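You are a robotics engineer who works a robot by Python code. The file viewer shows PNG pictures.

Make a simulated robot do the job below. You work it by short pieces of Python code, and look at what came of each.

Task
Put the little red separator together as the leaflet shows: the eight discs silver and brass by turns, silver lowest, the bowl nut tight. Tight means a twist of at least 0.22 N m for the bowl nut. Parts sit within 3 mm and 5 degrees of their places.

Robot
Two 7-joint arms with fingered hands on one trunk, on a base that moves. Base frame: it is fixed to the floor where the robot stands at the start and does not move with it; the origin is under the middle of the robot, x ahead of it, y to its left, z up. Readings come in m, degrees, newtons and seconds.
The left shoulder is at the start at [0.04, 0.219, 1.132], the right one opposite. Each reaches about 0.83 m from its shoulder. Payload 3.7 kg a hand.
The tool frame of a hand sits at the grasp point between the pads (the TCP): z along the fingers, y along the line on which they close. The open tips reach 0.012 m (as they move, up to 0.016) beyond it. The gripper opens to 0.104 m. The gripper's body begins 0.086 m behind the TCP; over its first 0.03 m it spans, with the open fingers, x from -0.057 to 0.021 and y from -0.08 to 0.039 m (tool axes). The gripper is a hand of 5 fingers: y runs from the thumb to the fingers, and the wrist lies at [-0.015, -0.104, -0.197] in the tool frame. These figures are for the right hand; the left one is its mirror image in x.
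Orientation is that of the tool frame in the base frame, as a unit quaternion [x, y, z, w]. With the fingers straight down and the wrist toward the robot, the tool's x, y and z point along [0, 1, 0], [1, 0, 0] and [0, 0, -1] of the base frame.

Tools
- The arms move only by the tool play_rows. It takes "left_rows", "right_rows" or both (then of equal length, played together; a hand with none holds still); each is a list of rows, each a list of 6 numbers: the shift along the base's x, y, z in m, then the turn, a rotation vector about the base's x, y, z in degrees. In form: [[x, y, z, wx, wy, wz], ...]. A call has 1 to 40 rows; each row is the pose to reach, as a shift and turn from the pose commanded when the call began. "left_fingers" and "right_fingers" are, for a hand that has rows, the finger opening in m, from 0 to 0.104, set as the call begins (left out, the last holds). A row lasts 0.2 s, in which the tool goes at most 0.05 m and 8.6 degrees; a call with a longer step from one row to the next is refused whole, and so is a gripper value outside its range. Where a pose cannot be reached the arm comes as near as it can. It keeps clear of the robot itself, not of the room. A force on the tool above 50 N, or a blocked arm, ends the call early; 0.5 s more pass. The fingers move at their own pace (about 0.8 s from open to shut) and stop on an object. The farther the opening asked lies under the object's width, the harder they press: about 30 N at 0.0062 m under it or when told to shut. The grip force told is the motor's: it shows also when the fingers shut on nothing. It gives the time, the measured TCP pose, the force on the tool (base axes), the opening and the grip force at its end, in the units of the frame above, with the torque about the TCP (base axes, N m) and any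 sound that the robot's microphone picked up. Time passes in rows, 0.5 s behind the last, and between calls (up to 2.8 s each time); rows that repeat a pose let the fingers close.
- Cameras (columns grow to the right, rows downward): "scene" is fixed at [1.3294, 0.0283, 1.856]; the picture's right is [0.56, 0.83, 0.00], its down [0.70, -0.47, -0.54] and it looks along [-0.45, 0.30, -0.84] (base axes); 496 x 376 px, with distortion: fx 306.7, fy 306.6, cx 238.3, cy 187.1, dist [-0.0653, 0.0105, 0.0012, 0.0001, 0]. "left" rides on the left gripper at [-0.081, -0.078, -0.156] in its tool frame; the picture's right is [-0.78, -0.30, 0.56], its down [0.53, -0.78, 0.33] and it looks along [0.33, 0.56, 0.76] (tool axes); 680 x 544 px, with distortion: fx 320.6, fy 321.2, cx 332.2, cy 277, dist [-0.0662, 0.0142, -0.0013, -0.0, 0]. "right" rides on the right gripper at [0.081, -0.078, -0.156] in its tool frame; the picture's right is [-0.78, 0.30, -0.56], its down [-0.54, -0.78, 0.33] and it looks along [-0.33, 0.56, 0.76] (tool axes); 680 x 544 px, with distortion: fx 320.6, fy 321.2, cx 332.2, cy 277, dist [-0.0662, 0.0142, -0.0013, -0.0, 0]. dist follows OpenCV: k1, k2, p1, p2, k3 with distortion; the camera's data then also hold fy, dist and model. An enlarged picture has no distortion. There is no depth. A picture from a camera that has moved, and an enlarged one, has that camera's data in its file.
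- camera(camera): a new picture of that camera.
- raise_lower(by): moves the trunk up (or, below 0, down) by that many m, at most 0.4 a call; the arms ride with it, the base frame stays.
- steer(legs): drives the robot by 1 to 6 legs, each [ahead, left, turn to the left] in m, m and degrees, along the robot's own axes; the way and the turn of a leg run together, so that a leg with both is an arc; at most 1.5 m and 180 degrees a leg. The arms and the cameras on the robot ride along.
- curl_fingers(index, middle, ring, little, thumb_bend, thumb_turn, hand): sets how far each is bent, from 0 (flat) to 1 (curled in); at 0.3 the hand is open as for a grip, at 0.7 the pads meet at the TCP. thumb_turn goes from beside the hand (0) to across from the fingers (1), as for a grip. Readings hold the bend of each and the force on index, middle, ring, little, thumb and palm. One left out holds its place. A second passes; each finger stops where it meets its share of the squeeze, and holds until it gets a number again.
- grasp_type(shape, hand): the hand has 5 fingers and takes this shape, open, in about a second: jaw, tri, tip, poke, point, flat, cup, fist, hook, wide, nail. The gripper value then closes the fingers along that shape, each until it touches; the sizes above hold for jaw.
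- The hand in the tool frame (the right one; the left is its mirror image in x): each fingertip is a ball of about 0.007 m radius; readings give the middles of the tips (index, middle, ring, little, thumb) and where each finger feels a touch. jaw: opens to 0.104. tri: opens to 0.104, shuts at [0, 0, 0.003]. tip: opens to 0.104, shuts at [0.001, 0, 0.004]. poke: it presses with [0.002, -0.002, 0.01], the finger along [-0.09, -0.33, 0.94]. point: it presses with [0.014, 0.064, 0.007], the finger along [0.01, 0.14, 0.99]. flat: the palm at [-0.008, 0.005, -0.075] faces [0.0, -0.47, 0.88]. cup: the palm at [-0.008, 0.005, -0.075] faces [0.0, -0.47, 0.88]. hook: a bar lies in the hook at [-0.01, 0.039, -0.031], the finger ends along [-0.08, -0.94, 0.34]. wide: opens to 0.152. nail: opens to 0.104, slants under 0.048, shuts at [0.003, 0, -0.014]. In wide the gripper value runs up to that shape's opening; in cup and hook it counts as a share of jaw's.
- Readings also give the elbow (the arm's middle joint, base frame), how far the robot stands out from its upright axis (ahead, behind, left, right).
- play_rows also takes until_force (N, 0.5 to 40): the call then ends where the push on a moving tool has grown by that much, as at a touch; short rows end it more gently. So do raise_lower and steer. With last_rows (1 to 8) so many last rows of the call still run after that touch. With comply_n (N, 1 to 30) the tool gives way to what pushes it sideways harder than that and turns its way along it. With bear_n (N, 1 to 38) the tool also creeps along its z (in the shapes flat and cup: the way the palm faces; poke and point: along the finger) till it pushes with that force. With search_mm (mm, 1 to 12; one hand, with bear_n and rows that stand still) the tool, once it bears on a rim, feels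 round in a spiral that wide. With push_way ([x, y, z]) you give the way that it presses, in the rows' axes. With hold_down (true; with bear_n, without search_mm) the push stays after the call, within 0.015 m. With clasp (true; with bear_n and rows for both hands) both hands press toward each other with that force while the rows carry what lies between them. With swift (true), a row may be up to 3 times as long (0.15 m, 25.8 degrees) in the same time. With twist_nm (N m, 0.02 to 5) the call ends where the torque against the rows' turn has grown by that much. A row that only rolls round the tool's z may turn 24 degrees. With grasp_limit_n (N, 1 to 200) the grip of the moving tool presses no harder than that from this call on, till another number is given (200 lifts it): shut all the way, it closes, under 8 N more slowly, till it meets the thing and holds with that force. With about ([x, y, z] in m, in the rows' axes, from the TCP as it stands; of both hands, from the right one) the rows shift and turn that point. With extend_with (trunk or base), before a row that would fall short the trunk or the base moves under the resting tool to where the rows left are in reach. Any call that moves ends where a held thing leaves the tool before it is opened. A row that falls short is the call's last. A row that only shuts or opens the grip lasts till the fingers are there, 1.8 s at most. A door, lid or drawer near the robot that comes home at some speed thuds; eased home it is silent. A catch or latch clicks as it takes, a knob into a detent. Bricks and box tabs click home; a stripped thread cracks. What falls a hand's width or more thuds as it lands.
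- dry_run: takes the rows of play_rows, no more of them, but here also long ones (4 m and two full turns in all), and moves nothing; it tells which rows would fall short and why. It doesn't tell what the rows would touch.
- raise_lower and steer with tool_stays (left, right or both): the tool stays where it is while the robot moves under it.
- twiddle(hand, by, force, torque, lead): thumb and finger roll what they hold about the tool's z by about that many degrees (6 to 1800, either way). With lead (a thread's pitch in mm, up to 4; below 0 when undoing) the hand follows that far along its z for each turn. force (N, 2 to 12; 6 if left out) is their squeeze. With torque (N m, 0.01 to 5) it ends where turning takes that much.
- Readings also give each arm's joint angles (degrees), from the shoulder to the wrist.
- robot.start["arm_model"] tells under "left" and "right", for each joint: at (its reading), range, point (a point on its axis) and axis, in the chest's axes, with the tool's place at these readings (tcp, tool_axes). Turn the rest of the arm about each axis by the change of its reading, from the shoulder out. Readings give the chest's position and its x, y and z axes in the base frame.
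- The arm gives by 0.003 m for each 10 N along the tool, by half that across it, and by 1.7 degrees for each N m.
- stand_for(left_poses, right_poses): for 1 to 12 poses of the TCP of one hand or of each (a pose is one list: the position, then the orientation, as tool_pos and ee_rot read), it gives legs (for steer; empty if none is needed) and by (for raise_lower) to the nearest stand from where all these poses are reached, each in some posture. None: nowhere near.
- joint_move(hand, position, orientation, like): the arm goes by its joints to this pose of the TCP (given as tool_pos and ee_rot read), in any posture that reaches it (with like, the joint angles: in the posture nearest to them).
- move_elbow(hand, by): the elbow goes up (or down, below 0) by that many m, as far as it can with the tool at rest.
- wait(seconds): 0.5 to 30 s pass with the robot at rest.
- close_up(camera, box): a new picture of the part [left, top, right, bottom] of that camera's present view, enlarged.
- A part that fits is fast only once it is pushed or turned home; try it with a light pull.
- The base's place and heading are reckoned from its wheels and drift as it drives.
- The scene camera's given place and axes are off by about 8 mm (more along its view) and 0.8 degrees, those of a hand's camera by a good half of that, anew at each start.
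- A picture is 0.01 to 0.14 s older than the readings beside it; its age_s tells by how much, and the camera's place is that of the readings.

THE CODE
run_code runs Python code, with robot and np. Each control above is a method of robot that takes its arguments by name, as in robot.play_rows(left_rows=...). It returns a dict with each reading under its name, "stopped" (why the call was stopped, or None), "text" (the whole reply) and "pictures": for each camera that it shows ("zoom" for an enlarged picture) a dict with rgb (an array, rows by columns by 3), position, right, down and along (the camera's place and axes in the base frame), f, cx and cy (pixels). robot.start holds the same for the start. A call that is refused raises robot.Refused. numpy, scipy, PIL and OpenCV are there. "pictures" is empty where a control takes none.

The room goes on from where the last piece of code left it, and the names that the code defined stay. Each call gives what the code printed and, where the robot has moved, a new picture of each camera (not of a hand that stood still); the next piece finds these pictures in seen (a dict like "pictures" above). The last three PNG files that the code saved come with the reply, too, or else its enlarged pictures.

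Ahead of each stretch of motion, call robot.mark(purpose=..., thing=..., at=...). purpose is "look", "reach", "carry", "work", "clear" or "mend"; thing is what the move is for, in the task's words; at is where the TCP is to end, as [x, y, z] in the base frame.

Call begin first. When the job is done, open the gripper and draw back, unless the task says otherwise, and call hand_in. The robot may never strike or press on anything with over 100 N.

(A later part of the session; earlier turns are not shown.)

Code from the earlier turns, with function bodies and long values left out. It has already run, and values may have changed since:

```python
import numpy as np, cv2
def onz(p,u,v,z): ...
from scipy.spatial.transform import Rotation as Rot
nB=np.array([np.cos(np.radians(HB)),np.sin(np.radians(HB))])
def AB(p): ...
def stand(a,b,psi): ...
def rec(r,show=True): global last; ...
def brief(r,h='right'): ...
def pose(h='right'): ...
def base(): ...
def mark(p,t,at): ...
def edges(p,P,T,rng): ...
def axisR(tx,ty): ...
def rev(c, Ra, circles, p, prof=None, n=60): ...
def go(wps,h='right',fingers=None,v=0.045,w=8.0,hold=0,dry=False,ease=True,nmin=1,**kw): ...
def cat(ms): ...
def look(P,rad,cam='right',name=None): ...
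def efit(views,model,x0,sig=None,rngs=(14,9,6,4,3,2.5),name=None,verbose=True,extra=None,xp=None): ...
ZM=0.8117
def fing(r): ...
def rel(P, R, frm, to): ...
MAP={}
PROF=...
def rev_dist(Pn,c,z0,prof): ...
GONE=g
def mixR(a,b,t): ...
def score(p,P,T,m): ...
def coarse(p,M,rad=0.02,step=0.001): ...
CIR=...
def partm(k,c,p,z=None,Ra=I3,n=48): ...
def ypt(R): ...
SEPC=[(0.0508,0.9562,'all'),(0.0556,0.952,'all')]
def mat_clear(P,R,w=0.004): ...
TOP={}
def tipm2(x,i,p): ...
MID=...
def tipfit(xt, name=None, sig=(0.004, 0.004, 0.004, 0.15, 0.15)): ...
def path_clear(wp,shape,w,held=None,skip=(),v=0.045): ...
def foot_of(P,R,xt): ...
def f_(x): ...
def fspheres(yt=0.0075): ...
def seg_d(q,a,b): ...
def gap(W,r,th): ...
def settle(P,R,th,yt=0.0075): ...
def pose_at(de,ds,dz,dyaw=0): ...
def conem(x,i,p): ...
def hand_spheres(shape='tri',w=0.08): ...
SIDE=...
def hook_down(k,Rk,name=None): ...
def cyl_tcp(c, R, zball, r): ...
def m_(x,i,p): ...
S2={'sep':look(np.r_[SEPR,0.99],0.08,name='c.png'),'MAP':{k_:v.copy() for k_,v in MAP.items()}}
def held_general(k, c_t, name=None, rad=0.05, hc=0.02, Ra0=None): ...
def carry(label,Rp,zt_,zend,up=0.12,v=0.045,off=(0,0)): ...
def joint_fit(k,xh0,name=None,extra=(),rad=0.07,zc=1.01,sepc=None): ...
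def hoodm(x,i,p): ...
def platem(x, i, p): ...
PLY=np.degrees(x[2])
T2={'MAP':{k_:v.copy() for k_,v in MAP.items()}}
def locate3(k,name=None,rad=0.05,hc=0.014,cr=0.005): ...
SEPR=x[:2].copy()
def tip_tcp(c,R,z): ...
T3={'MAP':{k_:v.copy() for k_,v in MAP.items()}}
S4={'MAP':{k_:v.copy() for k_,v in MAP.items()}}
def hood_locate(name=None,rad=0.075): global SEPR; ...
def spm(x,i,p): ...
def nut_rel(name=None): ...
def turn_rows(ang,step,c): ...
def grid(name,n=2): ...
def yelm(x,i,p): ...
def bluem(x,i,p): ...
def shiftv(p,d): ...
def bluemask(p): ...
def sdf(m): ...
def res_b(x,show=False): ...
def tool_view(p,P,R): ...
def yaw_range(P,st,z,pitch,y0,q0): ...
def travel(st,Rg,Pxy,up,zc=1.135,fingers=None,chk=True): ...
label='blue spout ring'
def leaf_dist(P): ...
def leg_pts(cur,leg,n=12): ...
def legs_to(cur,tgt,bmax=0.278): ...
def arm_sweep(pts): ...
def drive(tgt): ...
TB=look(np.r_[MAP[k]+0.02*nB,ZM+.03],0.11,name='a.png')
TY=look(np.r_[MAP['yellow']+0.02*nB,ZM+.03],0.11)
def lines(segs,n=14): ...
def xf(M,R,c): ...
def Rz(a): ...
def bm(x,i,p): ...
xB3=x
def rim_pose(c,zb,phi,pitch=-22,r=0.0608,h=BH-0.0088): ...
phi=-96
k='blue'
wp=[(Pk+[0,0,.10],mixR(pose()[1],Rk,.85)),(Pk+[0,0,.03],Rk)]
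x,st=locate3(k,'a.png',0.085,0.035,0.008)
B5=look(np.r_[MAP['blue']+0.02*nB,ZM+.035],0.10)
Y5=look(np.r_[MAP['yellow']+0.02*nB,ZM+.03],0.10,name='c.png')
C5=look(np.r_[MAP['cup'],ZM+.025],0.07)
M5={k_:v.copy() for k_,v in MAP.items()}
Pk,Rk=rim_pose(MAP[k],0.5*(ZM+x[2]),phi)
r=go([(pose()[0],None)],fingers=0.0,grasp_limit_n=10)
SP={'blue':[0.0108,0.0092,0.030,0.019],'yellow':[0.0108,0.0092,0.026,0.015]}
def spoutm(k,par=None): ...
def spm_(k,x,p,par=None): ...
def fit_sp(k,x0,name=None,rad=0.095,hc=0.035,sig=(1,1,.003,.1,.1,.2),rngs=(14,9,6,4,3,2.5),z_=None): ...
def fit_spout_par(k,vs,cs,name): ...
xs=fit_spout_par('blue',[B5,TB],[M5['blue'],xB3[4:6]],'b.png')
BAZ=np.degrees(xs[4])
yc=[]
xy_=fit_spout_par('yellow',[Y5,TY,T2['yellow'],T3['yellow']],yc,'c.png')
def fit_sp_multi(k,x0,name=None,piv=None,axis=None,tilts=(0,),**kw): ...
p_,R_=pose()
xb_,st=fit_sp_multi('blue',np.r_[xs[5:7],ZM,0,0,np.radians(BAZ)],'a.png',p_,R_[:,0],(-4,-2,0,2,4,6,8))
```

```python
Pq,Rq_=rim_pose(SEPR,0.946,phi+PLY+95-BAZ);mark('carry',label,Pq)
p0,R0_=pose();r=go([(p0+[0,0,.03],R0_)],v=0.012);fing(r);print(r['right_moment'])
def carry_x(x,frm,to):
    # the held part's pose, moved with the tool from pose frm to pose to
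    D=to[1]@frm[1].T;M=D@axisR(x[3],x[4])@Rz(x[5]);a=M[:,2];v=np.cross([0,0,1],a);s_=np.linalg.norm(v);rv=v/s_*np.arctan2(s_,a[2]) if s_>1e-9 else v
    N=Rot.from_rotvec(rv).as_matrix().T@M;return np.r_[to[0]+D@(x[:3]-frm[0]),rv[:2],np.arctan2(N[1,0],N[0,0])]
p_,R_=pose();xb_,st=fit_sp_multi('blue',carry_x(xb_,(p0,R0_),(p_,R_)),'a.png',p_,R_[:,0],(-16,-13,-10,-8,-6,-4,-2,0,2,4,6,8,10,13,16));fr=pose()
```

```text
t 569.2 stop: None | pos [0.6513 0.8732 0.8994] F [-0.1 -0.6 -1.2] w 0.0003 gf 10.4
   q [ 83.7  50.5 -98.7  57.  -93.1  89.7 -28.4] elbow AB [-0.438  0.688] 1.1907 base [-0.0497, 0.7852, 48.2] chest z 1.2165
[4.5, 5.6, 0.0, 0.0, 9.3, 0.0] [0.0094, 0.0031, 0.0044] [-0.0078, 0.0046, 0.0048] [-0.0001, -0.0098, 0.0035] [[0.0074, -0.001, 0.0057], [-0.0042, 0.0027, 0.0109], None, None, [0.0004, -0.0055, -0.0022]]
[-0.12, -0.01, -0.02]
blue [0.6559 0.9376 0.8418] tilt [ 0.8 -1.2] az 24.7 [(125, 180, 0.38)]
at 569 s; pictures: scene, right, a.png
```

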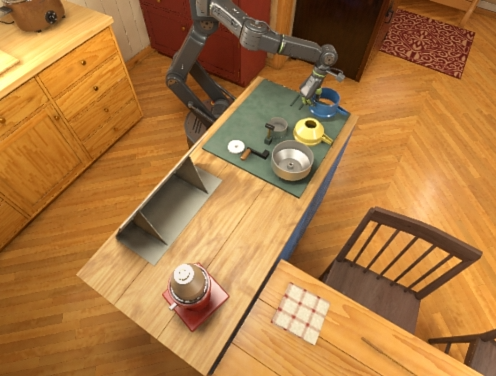

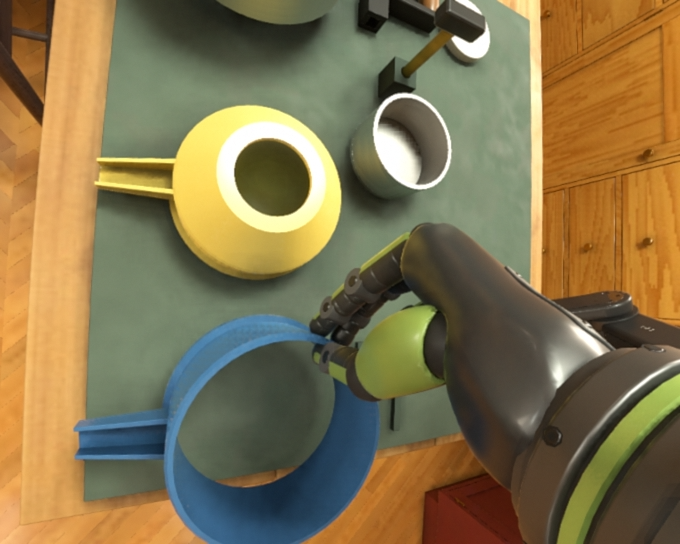

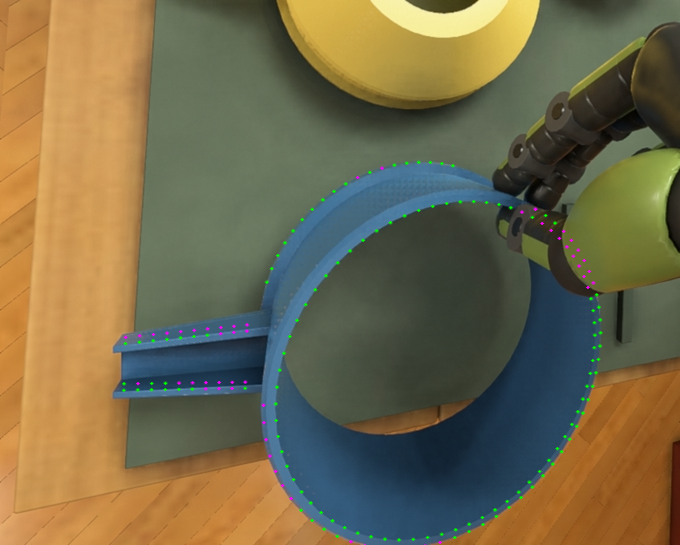

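```python
def fit_sp_multi(k,x0,name=None,piv=None,axis=None,tilts=(0,),rad=0.095,t2s=(-2,0,2)):
    x0=np.array(x0,float);z_=look(x0[:3]+axisR(*x0[3:5])@Rz(x0[5])@[0.02,0,0.035],rad);c=[]
    ring=lambda x,i,p:rev(x[:3],axisR(x[3],x[4]),CIR[k][0],p,CIR[k][1],n=72)
    for t in tilts:
      for t2 in t2s:
        x=x0.copy()
        if piv is not None:
            rv=np.radians(t)*axis+np.radians(t2)*np.cross([0,0,1],axis);x[3:5]+=rv[:2];x[:3]=piv+Rot.from_rotvec(rv).apply(x0[:3]-piv)
        M=ring(x,0,z_);d=coarse(z_,M,0.005,0.001);x[:2]+=d;c.append((score(z_,M[0]+np.r_[d,0],M[1],M[2]),x))
    best=None
    for s_,x in sorted(c,key=lambda a:-a[0])[:5]:
        y,st=efit([z_],ring,x[:5],sig=[1,1,.003,.1,.1],rngs=(7,5,3,2.5),verbose=False)
        if best is None or st[0][0]>best[1][0][0]:best=(y,st)
    y=best[0];azs=x0[5]+np.radians(np.arange(-9,9.01,.15));sc=[score(z_,*xf(spoutm(k),axisR(y[3],y[4])@Rz(a),y[:3])) for a in azs]
    return fit_sp(k,np.r_[y,azs[int(np.argmax(sc))]],name,rngs=(3,2.5),z_=z_)
xb_,st=fit_sp_multi('blue',xb_,'b.png',t2s=(0,));fr=pose()
def tcp_for(x,c,az,fr=None):
    # tool pose that puts the held part level at c with its spout at az
    p_,R_=pose() if fr is None else fr;D=Rz(np.radians(az))@(axisR(x[3],x[4])@Rz(x[5])).T;return np.array(c)+D@(p_-x[:3]),D@R_
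stS=stand(0.22,0.272,40);BLUE_AZ=PLY+95
Pp,Rp=rel(*tcp_for(xb_,np.r_[SEPR,1.088],BLUE_AZ),stS,base());p0,R0_=pose()
wp=[(p0+[0,0,.07],R0_),(np.r_[p0[:2]*.6+Pp[:2]*.4,1.09],mixR(R0_,Rp,.4)),(Pp,Rp)];assert go(wp,dry=True,v=0.035,w=6)
r=go(wp,v=0.035,w=6);fing(r);assert not r['stopped'];GONE.add('blue')
p_,R_=pose();xb_,st=fit_sp_multi('blue',carry_x(xb_,fr,(p_,R_)),'a.png',p_,R_[:,0],(-4,-2,0,2,4));fr=pose();print('rel',fr[1].T@(xb_[:3]-fr[0]))
```

```text
blue [0.6559 0.9376 0.8418] tilt [ 0.9 -1.3] az 26.1 [(144, 180, 0.37)]
15 rows: every row is in reach
t 572.7 stop: None | pos [0.7286 0.7086 1.1471] F [ 0.5 -0.2 -1.8] w 0.0003 gf 9.9
   q [ 114.8   63.7  -98.4   45.4 -106.8  100.1 -121.9] elbow AB [-0.368  0.64 ] 1.2804 base [-0.0497, 0.7852, 48.2] chest z 1.2171
[4.2, 5.2, 0.1, 0.0, 9.3, 0.1] [0.0094, 0.0031, 0.0044] [-0.0091, 0.0049, 0.0041] [-0.0001, -0.0098, 0.0035] [[0.0067, -0.0005, 0.0056], [-0.0052, 0.0016, 0.0118], None, None, [-0.0005, -0.0063, -0.0004]]
blue [0.6722 0.7387 1.0883] tilt [-1.5  1. ] az 89.8 [(137, 179, 0.4)]
rel [-0.0043 -0.0384  0.0778]
at 573 s; pictures: scene, right, b.png, a.png
```

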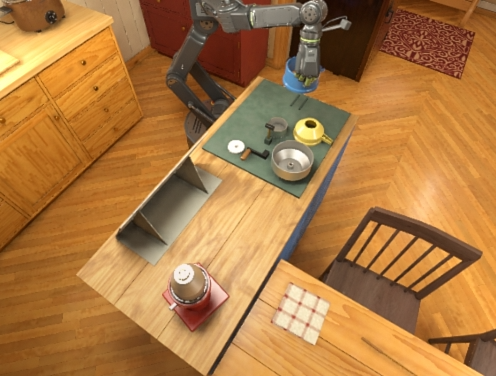

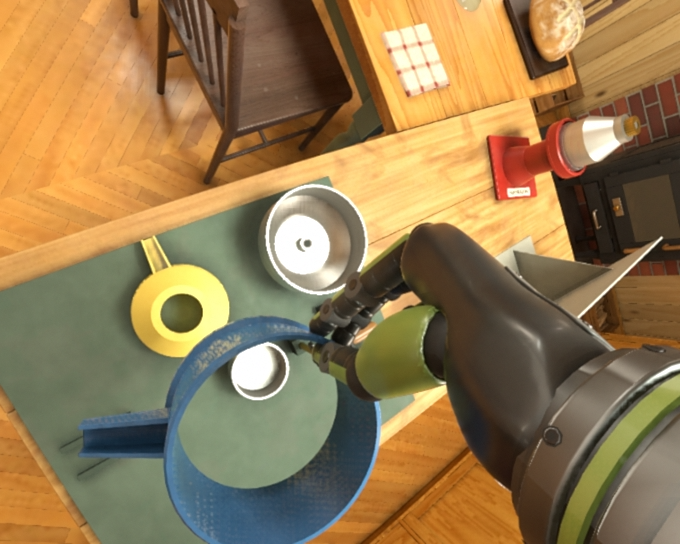

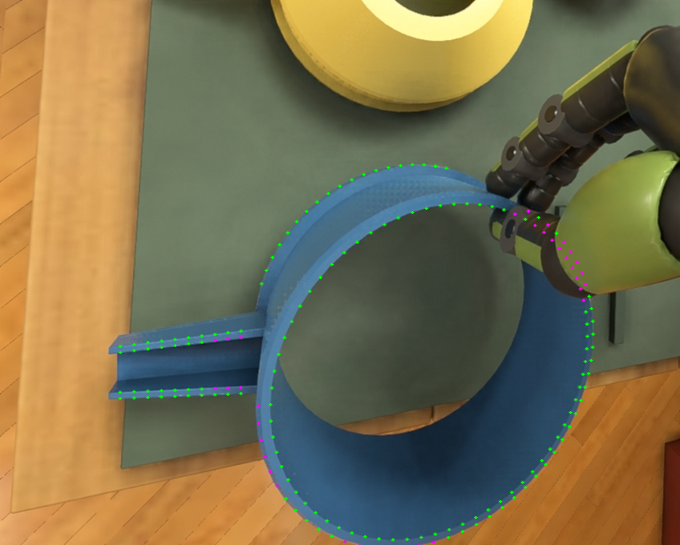

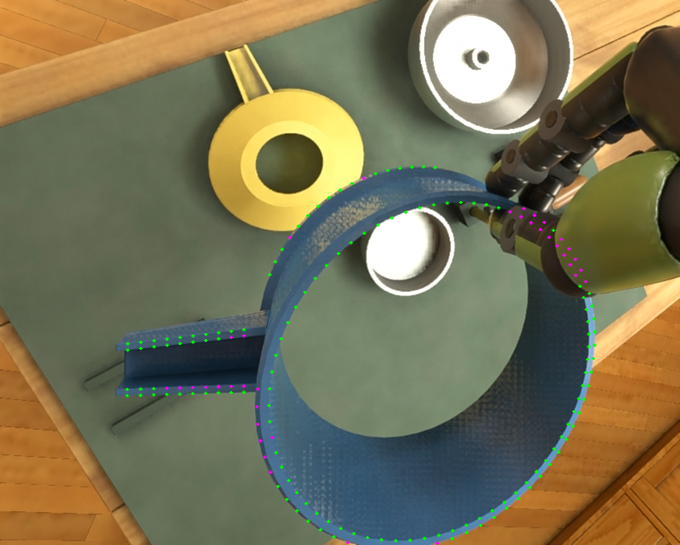

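```python
TK1=look(np.r_[MAP['tank'],ZM+.04],0.10);MTK1={k_:v.copy() for k_,v in MAP.items()}
r=drive(stS);fing(r)
p_,R_=pose();xb_,st=fit_sp_multi('blue',carry_x(xb_,fr,(p_,R_)),'a.png',p_,R_[:,0],(-4,-2,0,2,4));fr=pose();print('rel',fr[1].T@(xb_[:3]-fr[0]))
x,st=hood_locate('b.png',0.085)
PL3=look(np.r_[SEPR,0.82],0.125,name='c.png')
```

```text
legs [[-0.511, -0.816, 15.2]] arm-leaflet 0.207
t 578.2 stop: None | pos [1.1108 0.0417 1.1466] F [ 0.5  0.  -1. ] w 0.0003 gf 10.0
   q [ 114.8   63.6  -98.4   45.2 -106.7  100.3 -122. ] elbow AB [0.474 0.739] 1.2809 base [0.3388, -0.0919, 63.8] chest z 1.2178
[3.8, 5.4, 0.0, 0.0, 9.8, 0.0] [0.009, 0.0045, 0.0036] [-0.0091, 0.0049, 0.0041] [-0.0008, -0.0086, 0.0032] [[0.0068, -0.001, 0.006], [-0.0068, 0.0018, 0.0102], None, None, [0.0003, -0.0054, -0.0008]]
blue [1.0477 0.054  1.0887] tilt [-1.9  1.6] az 105.7 [(135, 180, 0.36)]
rel [-0.0059 -0.0386  0.0772]
sep [1.0418 0.0434 0.0013] [-0.0034 -0.0073] [(166, 291, 0.44)]
at 578 s; pictures: scene, right, left, a.png, b.png, c.png
```

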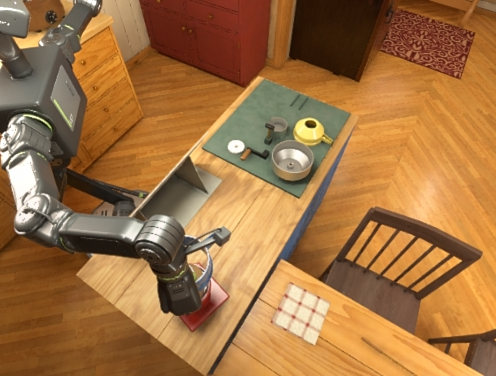

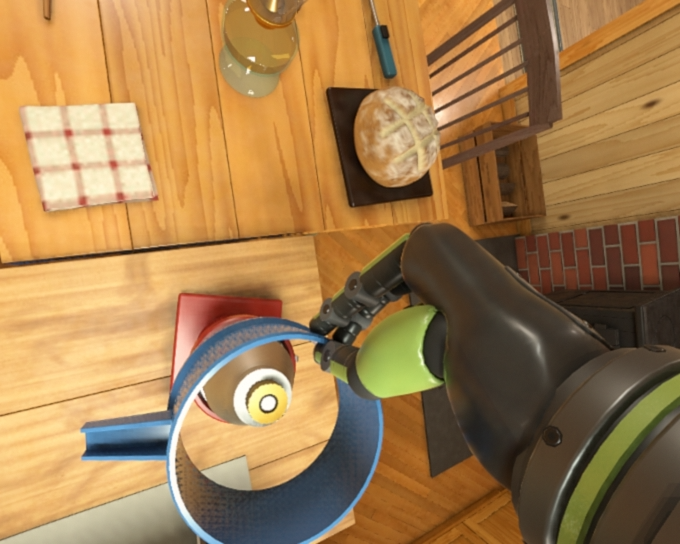

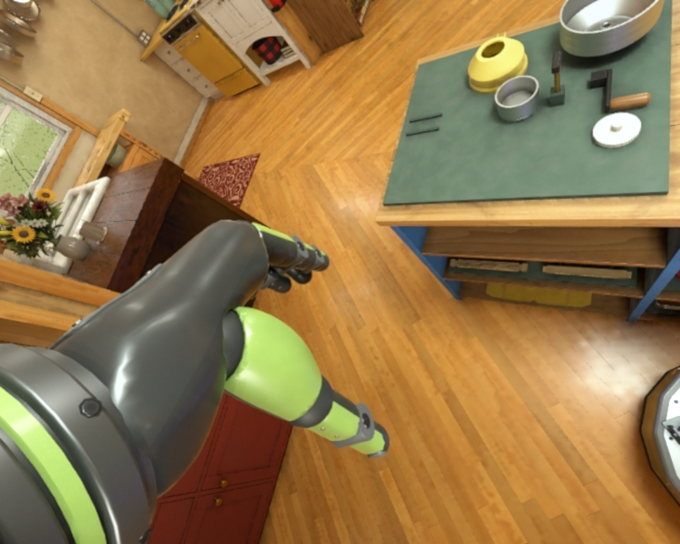

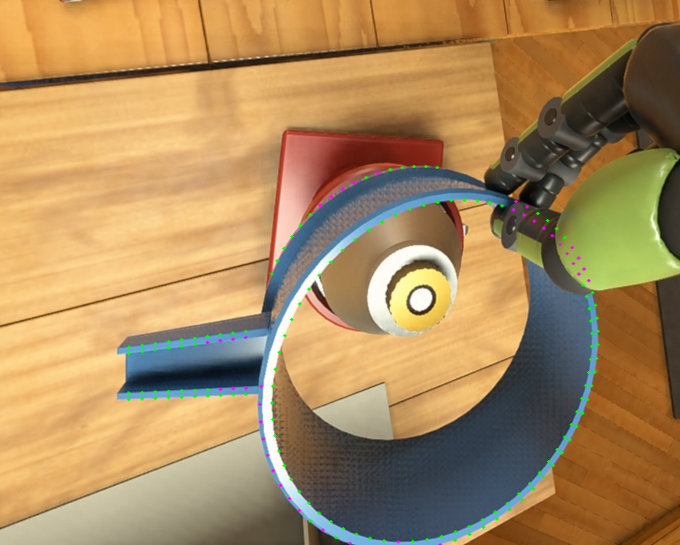

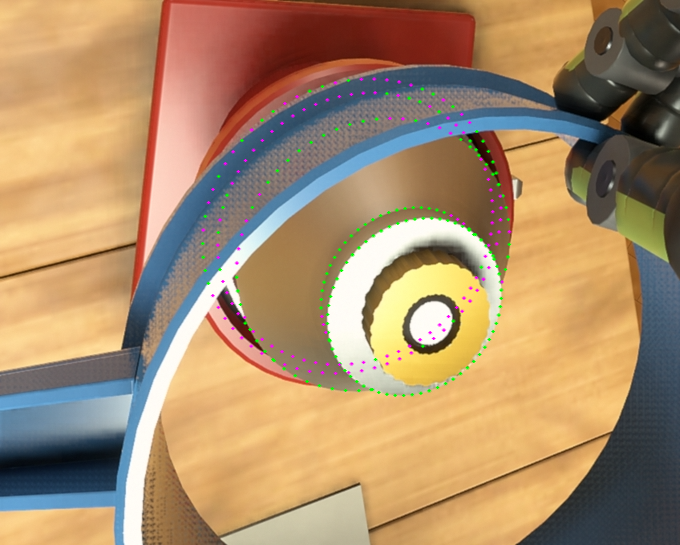

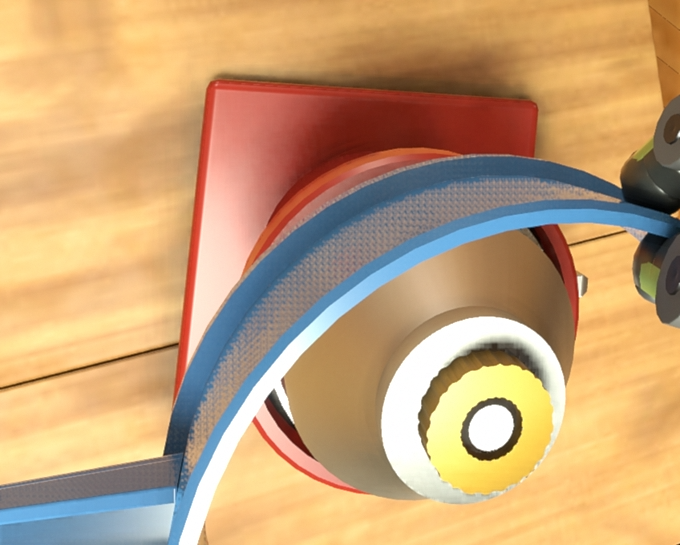

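```python
import inspect
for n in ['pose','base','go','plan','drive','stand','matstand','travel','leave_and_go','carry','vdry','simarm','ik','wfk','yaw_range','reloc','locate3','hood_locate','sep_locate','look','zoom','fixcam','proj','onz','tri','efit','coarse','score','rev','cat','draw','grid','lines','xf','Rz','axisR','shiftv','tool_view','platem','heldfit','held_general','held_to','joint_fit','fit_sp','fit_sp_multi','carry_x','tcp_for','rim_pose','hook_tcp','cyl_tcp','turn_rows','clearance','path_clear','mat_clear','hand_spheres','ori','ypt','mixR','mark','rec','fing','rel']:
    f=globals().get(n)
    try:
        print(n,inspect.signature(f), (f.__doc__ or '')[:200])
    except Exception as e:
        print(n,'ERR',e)
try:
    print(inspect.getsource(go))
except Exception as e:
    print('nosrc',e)
print(pose(), xb_, SEPR)
c=robot.camera(camera='right')['pictures']['right']
from PIL import Image
Image.fromarray(c['rgb']).save('now.png')
```

```text
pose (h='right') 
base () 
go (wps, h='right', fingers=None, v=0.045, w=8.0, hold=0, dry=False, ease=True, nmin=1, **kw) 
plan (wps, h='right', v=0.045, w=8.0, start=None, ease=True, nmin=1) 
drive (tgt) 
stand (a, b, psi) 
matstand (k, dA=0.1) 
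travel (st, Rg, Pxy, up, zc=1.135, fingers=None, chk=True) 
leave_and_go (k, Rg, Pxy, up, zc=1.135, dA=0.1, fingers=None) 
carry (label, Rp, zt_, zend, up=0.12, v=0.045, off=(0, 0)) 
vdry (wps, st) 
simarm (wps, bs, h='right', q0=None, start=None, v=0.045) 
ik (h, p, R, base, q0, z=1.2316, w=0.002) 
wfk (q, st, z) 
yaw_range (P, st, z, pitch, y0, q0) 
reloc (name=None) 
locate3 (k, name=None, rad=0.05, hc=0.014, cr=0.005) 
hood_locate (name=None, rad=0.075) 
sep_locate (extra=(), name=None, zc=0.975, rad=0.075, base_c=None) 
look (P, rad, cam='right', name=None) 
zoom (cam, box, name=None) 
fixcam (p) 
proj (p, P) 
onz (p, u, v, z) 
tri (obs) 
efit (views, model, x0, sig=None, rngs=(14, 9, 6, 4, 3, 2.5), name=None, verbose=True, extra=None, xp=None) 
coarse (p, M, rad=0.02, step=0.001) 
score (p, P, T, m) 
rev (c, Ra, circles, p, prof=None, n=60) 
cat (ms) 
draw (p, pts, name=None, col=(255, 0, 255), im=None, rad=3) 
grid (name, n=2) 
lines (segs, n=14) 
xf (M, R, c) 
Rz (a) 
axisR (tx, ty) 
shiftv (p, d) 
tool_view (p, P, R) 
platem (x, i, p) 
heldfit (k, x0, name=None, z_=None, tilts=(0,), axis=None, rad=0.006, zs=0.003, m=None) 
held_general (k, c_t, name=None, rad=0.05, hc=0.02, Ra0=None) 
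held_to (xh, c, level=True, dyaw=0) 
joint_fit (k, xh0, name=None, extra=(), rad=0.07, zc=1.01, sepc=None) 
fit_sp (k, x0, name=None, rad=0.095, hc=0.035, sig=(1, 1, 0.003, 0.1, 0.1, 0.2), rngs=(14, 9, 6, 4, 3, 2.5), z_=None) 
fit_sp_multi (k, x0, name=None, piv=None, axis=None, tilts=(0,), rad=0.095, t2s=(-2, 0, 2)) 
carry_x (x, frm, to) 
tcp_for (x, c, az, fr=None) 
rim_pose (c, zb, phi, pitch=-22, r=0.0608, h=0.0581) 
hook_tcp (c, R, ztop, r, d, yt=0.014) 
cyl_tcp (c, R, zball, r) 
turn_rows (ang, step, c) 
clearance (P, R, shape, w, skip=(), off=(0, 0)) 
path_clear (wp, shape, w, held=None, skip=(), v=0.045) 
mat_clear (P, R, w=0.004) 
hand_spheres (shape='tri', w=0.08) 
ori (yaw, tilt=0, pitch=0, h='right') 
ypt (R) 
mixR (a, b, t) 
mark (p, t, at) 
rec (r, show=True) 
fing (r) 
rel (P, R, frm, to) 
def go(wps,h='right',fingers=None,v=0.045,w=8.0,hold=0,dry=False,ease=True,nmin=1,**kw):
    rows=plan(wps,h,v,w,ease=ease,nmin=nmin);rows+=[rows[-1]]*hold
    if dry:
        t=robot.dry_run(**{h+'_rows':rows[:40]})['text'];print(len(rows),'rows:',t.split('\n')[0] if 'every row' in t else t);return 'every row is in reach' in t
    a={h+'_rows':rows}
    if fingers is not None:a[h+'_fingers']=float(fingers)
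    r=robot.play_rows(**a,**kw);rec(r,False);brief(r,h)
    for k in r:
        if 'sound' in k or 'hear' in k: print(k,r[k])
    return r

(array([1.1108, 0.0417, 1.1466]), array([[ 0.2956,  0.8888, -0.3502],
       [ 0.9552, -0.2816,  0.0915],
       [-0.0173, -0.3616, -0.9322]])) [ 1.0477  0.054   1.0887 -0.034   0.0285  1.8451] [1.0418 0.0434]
at 578 s; pictures: now.png
```

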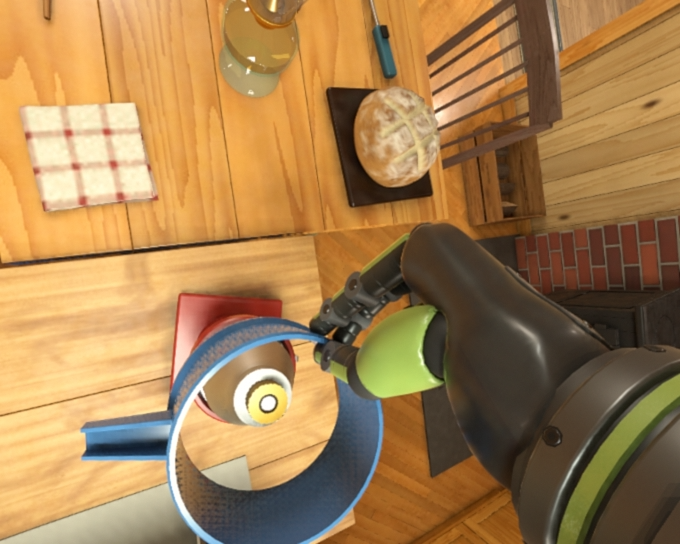

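```python
P1,R1=tcp_for(xb_,[*SEPR,1.06],BLUE_AZ)
P2,R2=tcp_for(xb_,[*SEPR,0.967],BLUE_AZ)
print(P1,P2,ypt(R2))
wp=[(P1,R1),(P2,R2)]
ok=go(wp,dry=True,v=0.02)
if ok:
    fr=pose()
    mark('carry','blue spout ring',P2)
    r=go(wp,v=0.02,until_force=6);fing(r)
    x0=carry_x(xb_,fr,pose());print(x0)
    xb2,st=fit_sp_multi('blue',x0,'b1.png',piv=pose()[0],axis=pose()[1][:,0],tilts=(-2,0,2))
    fr2=pose()
    xs,st=hood_locate('b2.png')
```

```text
[1.1029 0.0277 1.1193] [1.1029 0.0277 1.0263] [-41.4   1.4 -20.2]
8 rows: every row is in reach
t 583.9 stop: None | pos [1.1028 0.0287 1.0256] F [ 0.   0.6 -1.5] w 0.0013 gf 10.2
   q [ 101.5   75.9  -99.7   63.9 -103.4   85.5 -109.3] elbow AB [0.526 0.717] 1.2341 base [0.3388, -0.0919, 63.8] chest z 1.2178
[3.6, 5.7, 0.1, 0.0, 9.7, 0.0] [0.0087, 0.0038, 0.0039] [-0.0091, 0.0049, 0.0041] [0.0003, -0.009, 0.0026] [[0.0081, -0.0012, 0.0044], [-0.006, 0.0018, 0.0112], None, None, [-0.0005, -0.0054, -0.0004]]
[ 1.0418  0.0447  0.9663  0.0023 -0.0006  1.8202]
blue [1.0434 0.0479 0.9666] tilt [ 1.3 -0.8] az 102.3 [(142, 180, 0.38)]
sep [1.0418 0.0447 0.0003] [0.     0.0013] [(159, 286, 0.46)]
at 584 s; pictures: scene, right, b1.png, b2.png
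```

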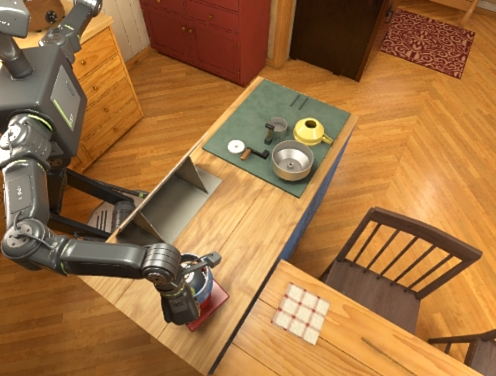

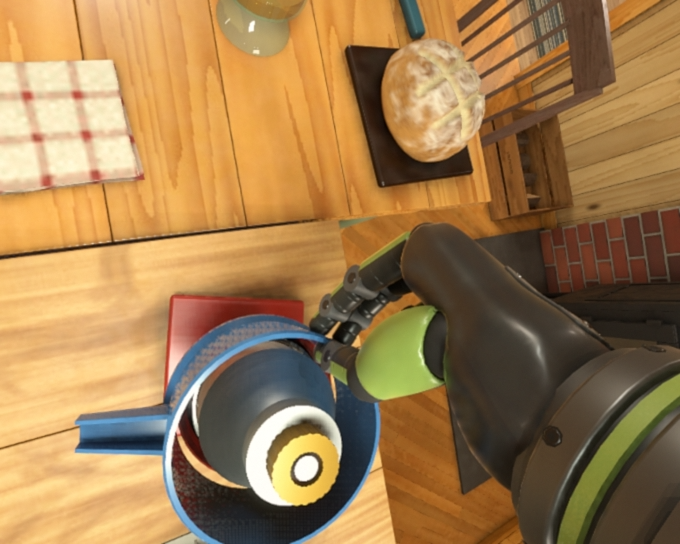

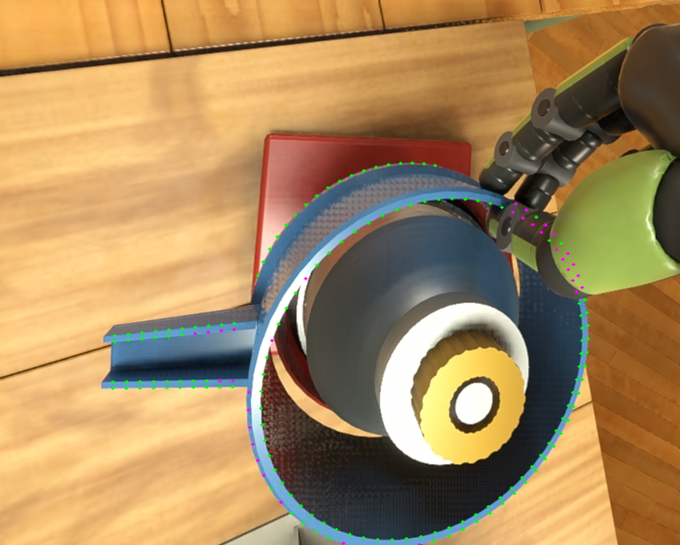

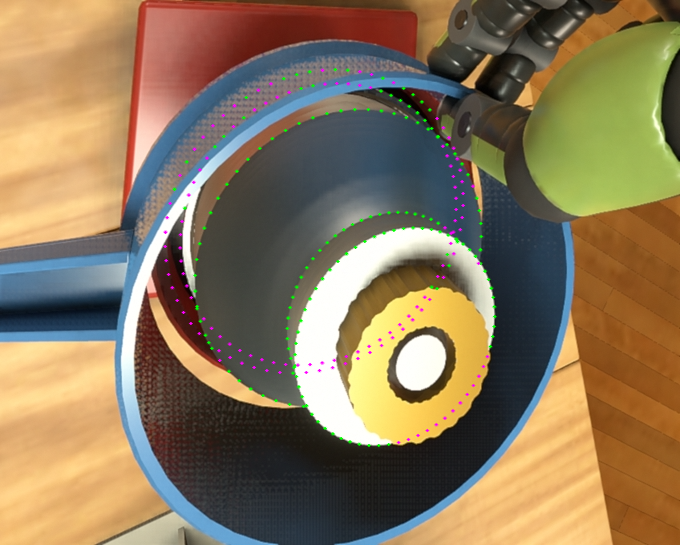

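```python
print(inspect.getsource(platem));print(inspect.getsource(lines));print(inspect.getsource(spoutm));print(SEPC)
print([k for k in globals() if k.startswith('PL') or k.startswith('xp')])
V=look(np.r_[SEPR,0.83],0.13,name='pl.png')
```

```text
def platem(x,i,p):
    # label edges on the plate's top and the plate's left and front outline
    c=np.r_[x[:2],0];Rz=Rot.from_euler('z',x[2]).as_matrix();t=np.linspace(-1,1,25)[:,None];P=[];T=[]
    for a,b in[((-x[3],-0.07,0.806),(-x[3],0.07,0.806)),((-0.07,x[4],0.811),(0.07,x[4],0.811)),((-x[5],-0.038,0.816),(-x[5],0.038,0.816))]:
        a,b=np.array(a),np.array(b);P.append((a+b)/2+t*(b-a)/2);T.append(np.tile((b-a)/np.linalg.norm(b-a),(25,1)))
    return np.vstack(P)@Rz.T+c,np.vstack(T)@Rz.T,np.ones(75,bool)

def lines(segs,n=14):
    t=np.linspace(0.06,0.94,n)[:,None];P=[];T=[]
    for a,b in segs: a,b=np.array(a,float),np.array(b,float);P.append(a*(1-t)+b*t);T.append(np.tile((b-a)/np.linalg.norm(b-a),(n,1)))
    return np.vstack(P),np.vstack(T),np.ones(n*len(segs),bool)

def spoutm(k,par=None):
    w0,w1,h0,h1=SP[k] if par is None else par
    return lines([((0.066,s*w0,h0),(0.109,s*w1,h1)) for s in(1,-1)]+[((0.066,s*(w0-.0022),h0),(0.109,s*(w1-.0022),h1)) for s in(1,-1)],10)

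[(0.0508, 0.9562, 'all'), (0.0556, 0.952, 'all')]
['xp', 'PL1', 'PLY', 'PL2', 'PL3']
at 584 s; pictures: pl.png
```

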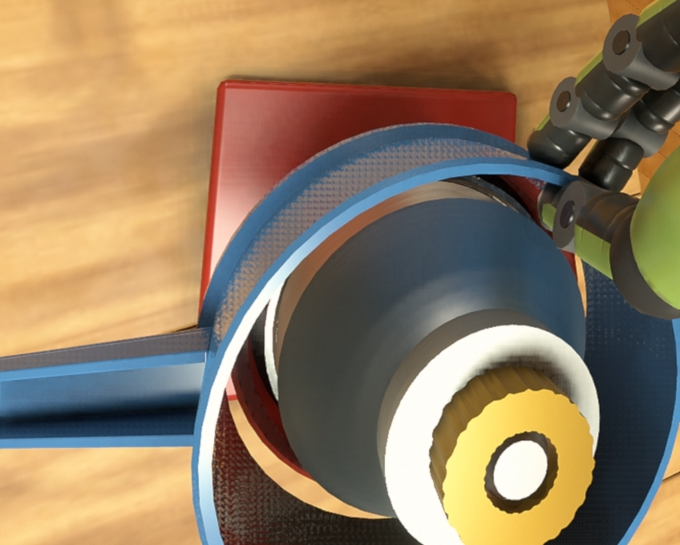

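```python
def edge_pts(p,a,b,z,n=30,rng=5):
    A=onz(p,*a,z);B=onz(p,*b,z);P,T,m=lines([(A,B)],n);e,nn,ok=edges(p,P,T,rng)
    W=np.array([onz(p,u,v,z) for u,v in e[ok]])[:,:2]
    for it in range(3):
        c=W.mean(0);d=np.linalg.svd(W-c)[2][0];r=(W-c)@np.array([-d[1],d[0]]);W=W[np.abs(r)<max(2*r.std(),1e-4)]
    return np.degrees(np.arctan2(d[1],d[0]))%180,c,len(W),r.std()
print(edge_pts(V,(225,80),(505,92),0.815))
print(edge_pts(V,(217,88),(199,315),0.813))
print(edge_pts(V,(517,98),(516,140),0.815))
print(PLY,BLUE_AZ)
```

```text
(np.float64(99.65496949174673), array([1.1193, 0.0646]), 26, np.float64(6.736274185161429e-05))
(np.float64(9.519484071456503), array([1.0483, 0.1256]), 30, np.float64(4.1595105835222006e-05))
(np.float64(9.61887925241436), array([ 1.1177, -0.0214]), 30, np.float64(2.3137279228289337e-05))
9.369180338000833 104.36918033800083
at 584 s; pictures: none, as the robot has not moved
```

```python
PLY=9.6;BLUE_AZ=PLY+95
P2,R2=tcp_for(xb2,[*SEPR,0.9555],BLUE_AZ,fr2);print(P2,ypt(R2))
mark('carry','blue spout ring',P2-[0,0,.009])
r=go([(P2,R2)],v=0.006,until_force=4);fing(r)
x0=carry_x(xb2,fr2,pose());print(x0)
xb3,st=fit_sp_multi('blue',x0,'b1.png',piv=pose()[0],axis=pose()[1][:,0],tilts=(-2,0,2))
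fr3=pose()
xs,st=hood_locate('b2.png')
```

```text
[1.1028 0.0292 1.0141] [-39.8  -0.  -20.6]
t 585.4 stop: None | pos [1.1016 0.0293 1.0146] F [ 0.1  1.  -1.9] w 0.0013 gf 10.1
   q [ 100.    75.1 -100.2   63.1 -103.    84.5 -111.1] elbow AB [0.526 0.72 ] 1.2355 base [0.3388, -0.0919, 63.8] chest z 1.2178
[3.7, 5.8, 0.0, 0.0, 9.7, 0.0] [0.0087, 0.0038, 0.0039] [-0.0091, 0.0049, 0.0041] [0.0003, -0.009, 0.0026] [[0.0081, -0.0009, 0.0056], [-0.0056, 0.0023, 0.0115], None, None, [-0.0002, -0.0045, -0.001]]
[ 1.041   0.045   0.9557  0.0004 -0.005   1.8224]
blue [1.0412 0.0452 0.9554] tilt [ 0.  -0.5] az 104.2 [(141, 180, 0.38)]
sep [1.0416 0.0443 0.0006] [-0.0002 -0.0003] [(147, 284, 0.54)]
at 585 s; pictures: scene, right, b1.png, b2.png
```

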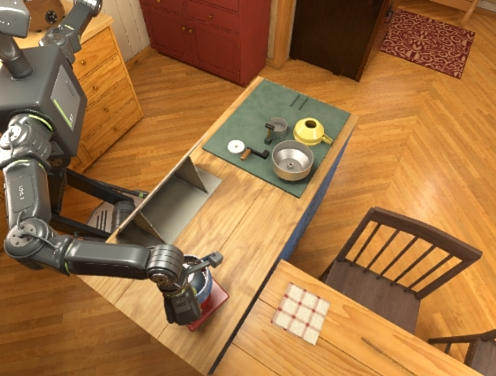

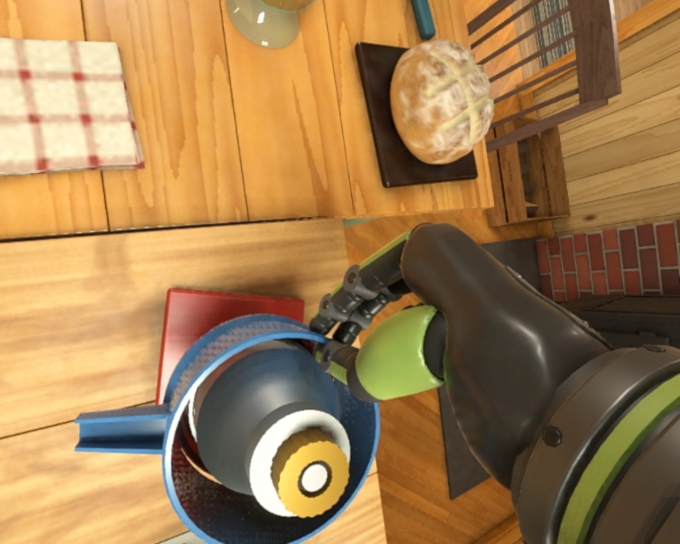

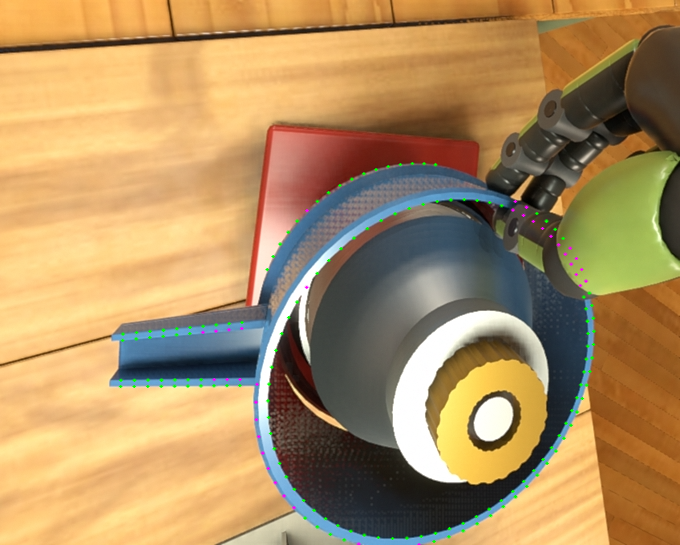

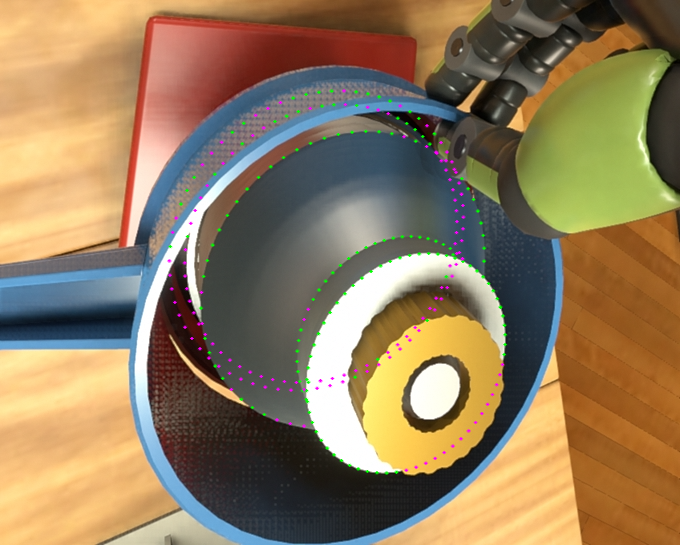

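```python
rows=[[0.0004,-0.0008,-d,0,0,0.3] for d in (0.001,0.004,0.007,0.010,0.0125,0.014)]
r=robot.play_rows(right_rows=rows,until_force=4.5);rec(r,False);brief(r);fing(r);print(r.get('right_moment'));print(r['text'][:300])
x0=carry_x(xb3,fr3,pose());print(x0)
xb4,st=fit_sp_multi('blue',x0,'b1.png',piv=pose()[0],axis=pose()[1][:,0],tilts=(-2,0,2))
fr4=pose()
xs,st=hood_locate('b2.png')
```

```text
t 587.0 stop: None | pos [1.1038 0.0281 1.0015] F [ 0.3 -0.3  0.2] w 0.0006 gf 10.1
   q [  98.2   75.1 -100.3   62.4 -102.1   82.4 -111.8] elbow AB [0.525 0.72 ] 1.2299 base [0.3388, -0.0919, 63.8] chest z 1.2179
[3.5, 6.1, 0.0, 0.0, 9.5, 0.0] [0.0087, 0.0038, 0.0039] [-0.0091, 0.0049, 0.0041] [0.0003, -0.009, 0.0026] [[0.0081, -0.0007, 0.005], [-0.0048, 0.0017, 0.0104], None, None, [0.0007, -0.0047, 0.0001]]
[-0.03, -0.08, 0.0]
t: 587.0
left_tool_pos: [0.0734, 0.4354, 1.2866]
left_ee_rot: [0.227, 0.974, 0.0, 0.0]
left_ft_force: [0.0, 0.1, 0.4]
left_moment: [0.03, 0.01, -0.02]
left_width: 0.1039
left_grasp_force: 0.0
left_shape: jaw
left_bend: [0.3, 0.3, 0.3, 0.3, 0.3, 0.97]
left_finger forces: [0.1, 0.0, 0.0, 0.0, 0.0, 0.0
[ 1.043   0.0436  0.9427  0.0031 -0.0027  1.8271]
blue [1.0427 0.0447 0.9432] tilt [0.  0.3] az 104.0 [(128, 180, 0.4)]
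sep [1.0429 0.0439 0.    ] [ 0.0013 -0.0004] [(139, 283, 0.45)]
at 587 s; pictures: scene, right, b1.png, b2.png
```

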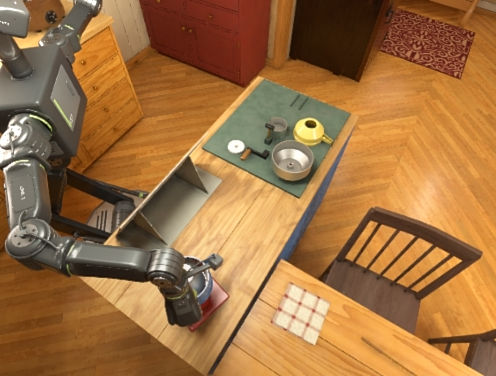

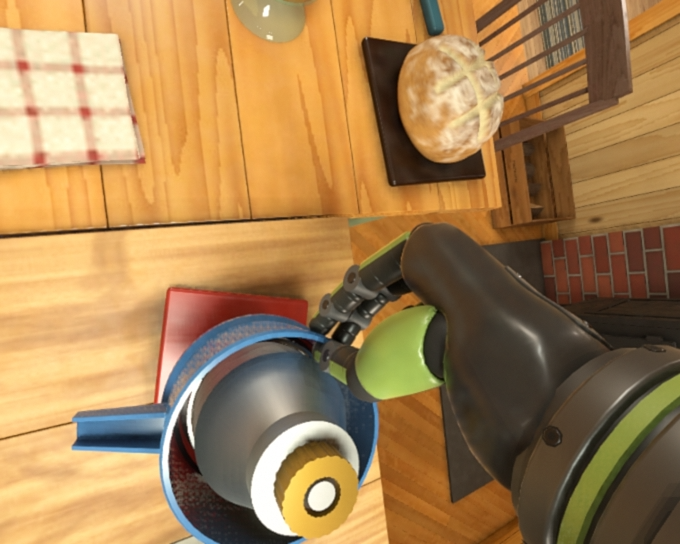

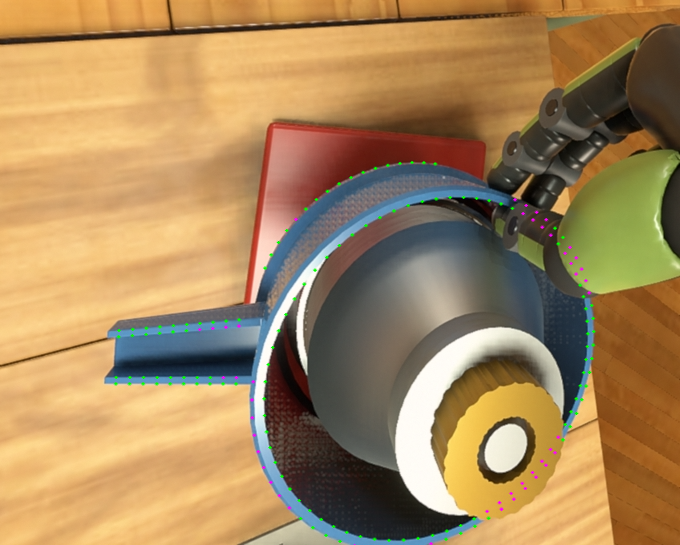

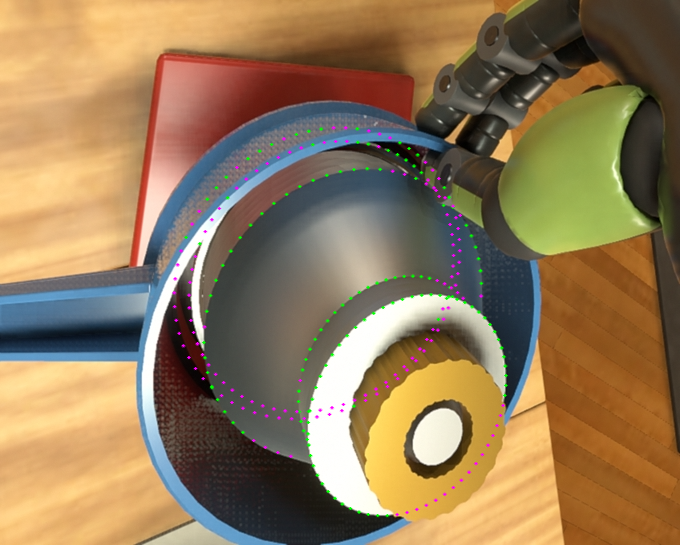

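```python
mark('work','blue spout ring',pose()[0]-[0,0,.001])
rows=[[0,0,-d,0,0,0] for d in (0.001,0.002,0.003,0.004)]
r=robot.play_rows(right_rows=rows,until_force=3);rec(r,False);brief(r);fing(r);print(r.get('right_moment'))
x0=carry_x(xb4,fr4,pose());print(x0)
xb5,st=fit_sp_multi('blue',x0,'b1.png',piv=pose()[0],axis=pose()[1][:,0],tilts=(-2,0,2))
fr5=pose()
xs,st=hood_locate()
# thumb clearance to the hood
p_,R_=pose()
for w in (0.004,0.008,0.010,0.014):
    S=hand_spheres('tri',w);W=S[:,:3]@R_.T+p_
    print(w,(rev_dist(W,SEPR,0.9503,PROF['hood'])-S[:,3]).min())
tb=p_+R_@np.array(r['right_fingertips'][4]);print(tb,np.hypot(*(tb[:2]-SEPR)),rev_dist(tb[None],SEPR,0.9503,PROF['hood'])-0.007)
```

```text
t 588.1 stop: stopped in row 3 (right hand): the force on the tool changed by as much as was asked; the commanded pose now lies on the row's line, as far along as the tool got | pos [1.104  0.0283 1.0015] F [-0.4 -0.8 -0.3] w 0.0006 gf 9.8
   q [  98.2   75.  -100.2   62.4 -102.2   82.5 -111.8] elbow AB [0.525 0.72 ] 1.2299 base [0.3388, -0.0919, 63.8] chest z 1.2179
[3.5, 6.0, 0.0, 0.1, 9.4, 0.0] [0.0087, 0.0038, 0.0039] [-0.01, 0.0038, 0.0037] [0.0003, -0.009, 0.0026] [[0.0082, -0.0008, 0.005], [-0.0052, 0.0021, 0.0115], None, None, [0.0011, -0.0052, -0.0005]]
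[-0.09, -0.1, -0.01]
[1.0429 0.0449 0.9432 0.0008 0.0055 1.816 ]
blue [1.0427 0.0448 0.9431] tilt [0.1 0.2] az 104.3 [(124, 180, 0.37)]
sep [ 1.0429  0.0439 -0.    ] [-0.0001 -0.    ] [(143, 283, 0.47)]
0.004 0.003734715475262638
0.008 0.0023680007588206195
0.01 0.0016846732087970467
0.014 0.0003180834193523951
[1.0951 0.0312 1.0022] 0.053774838543144014 [0.0045]
at 588 s; pictures: scene, b1.png
```

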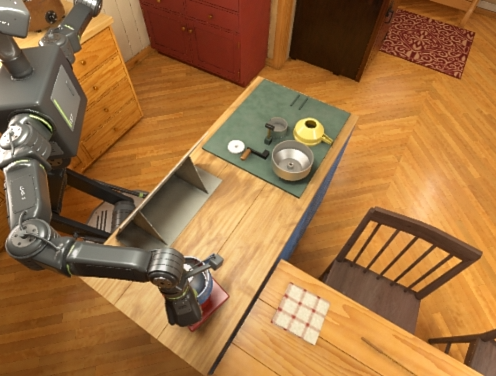

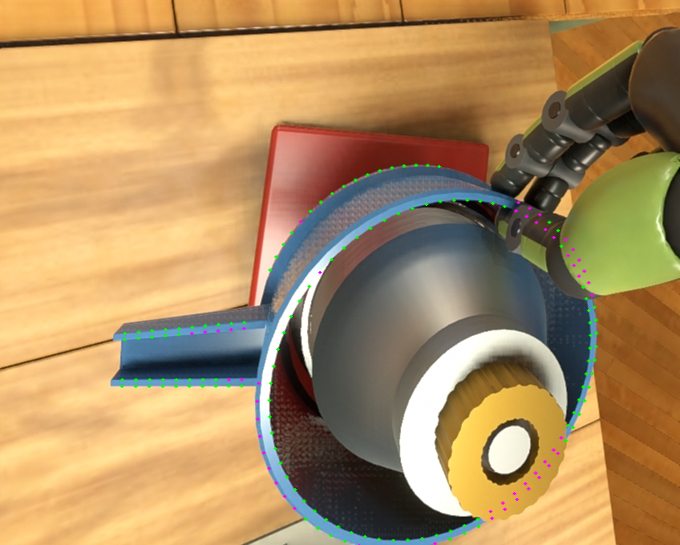

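```python
from PIL import ImageDraw
def sheet(items,name,n=3,sz=(510,408)):
    W=Image.new('RGB',(sz[0]*n,sz[1]*((len(items)+n-1)//n)))
    for i,(t,p) in enumerate(items):
        im=Image.fromarray(p['rgb']).resize(sz,Image.LANCZOS);ImageDraw.Draw(im).text((4,4),t,fill=(255,0,0));W.paste(im,((i%n)*sz[0],(i//n)*sz[1]))
    W.save(name)
G=globals()
sheet([(k,G[k]) for k in ['zl1','zl2','zr2','zs2','zs3','zs4','zs5','zh1','zh2','zb','za','zb_','zc','zd','ze','zf']],'a.png',4,(400,320))
sheet([('TY',TY),('Y5',Y5),('SIDE y',SIDE['yellow']),('S2 y',S2['yellow']),('S4 y',S4['yellow']),('TOP y',TOP['yellow']),('C5',C5),('MID cup',MID['cup']),('S4 cup',S4['cup'])],'b.png')
```

```text
at 588 s; pictures: a.png, b.png
```

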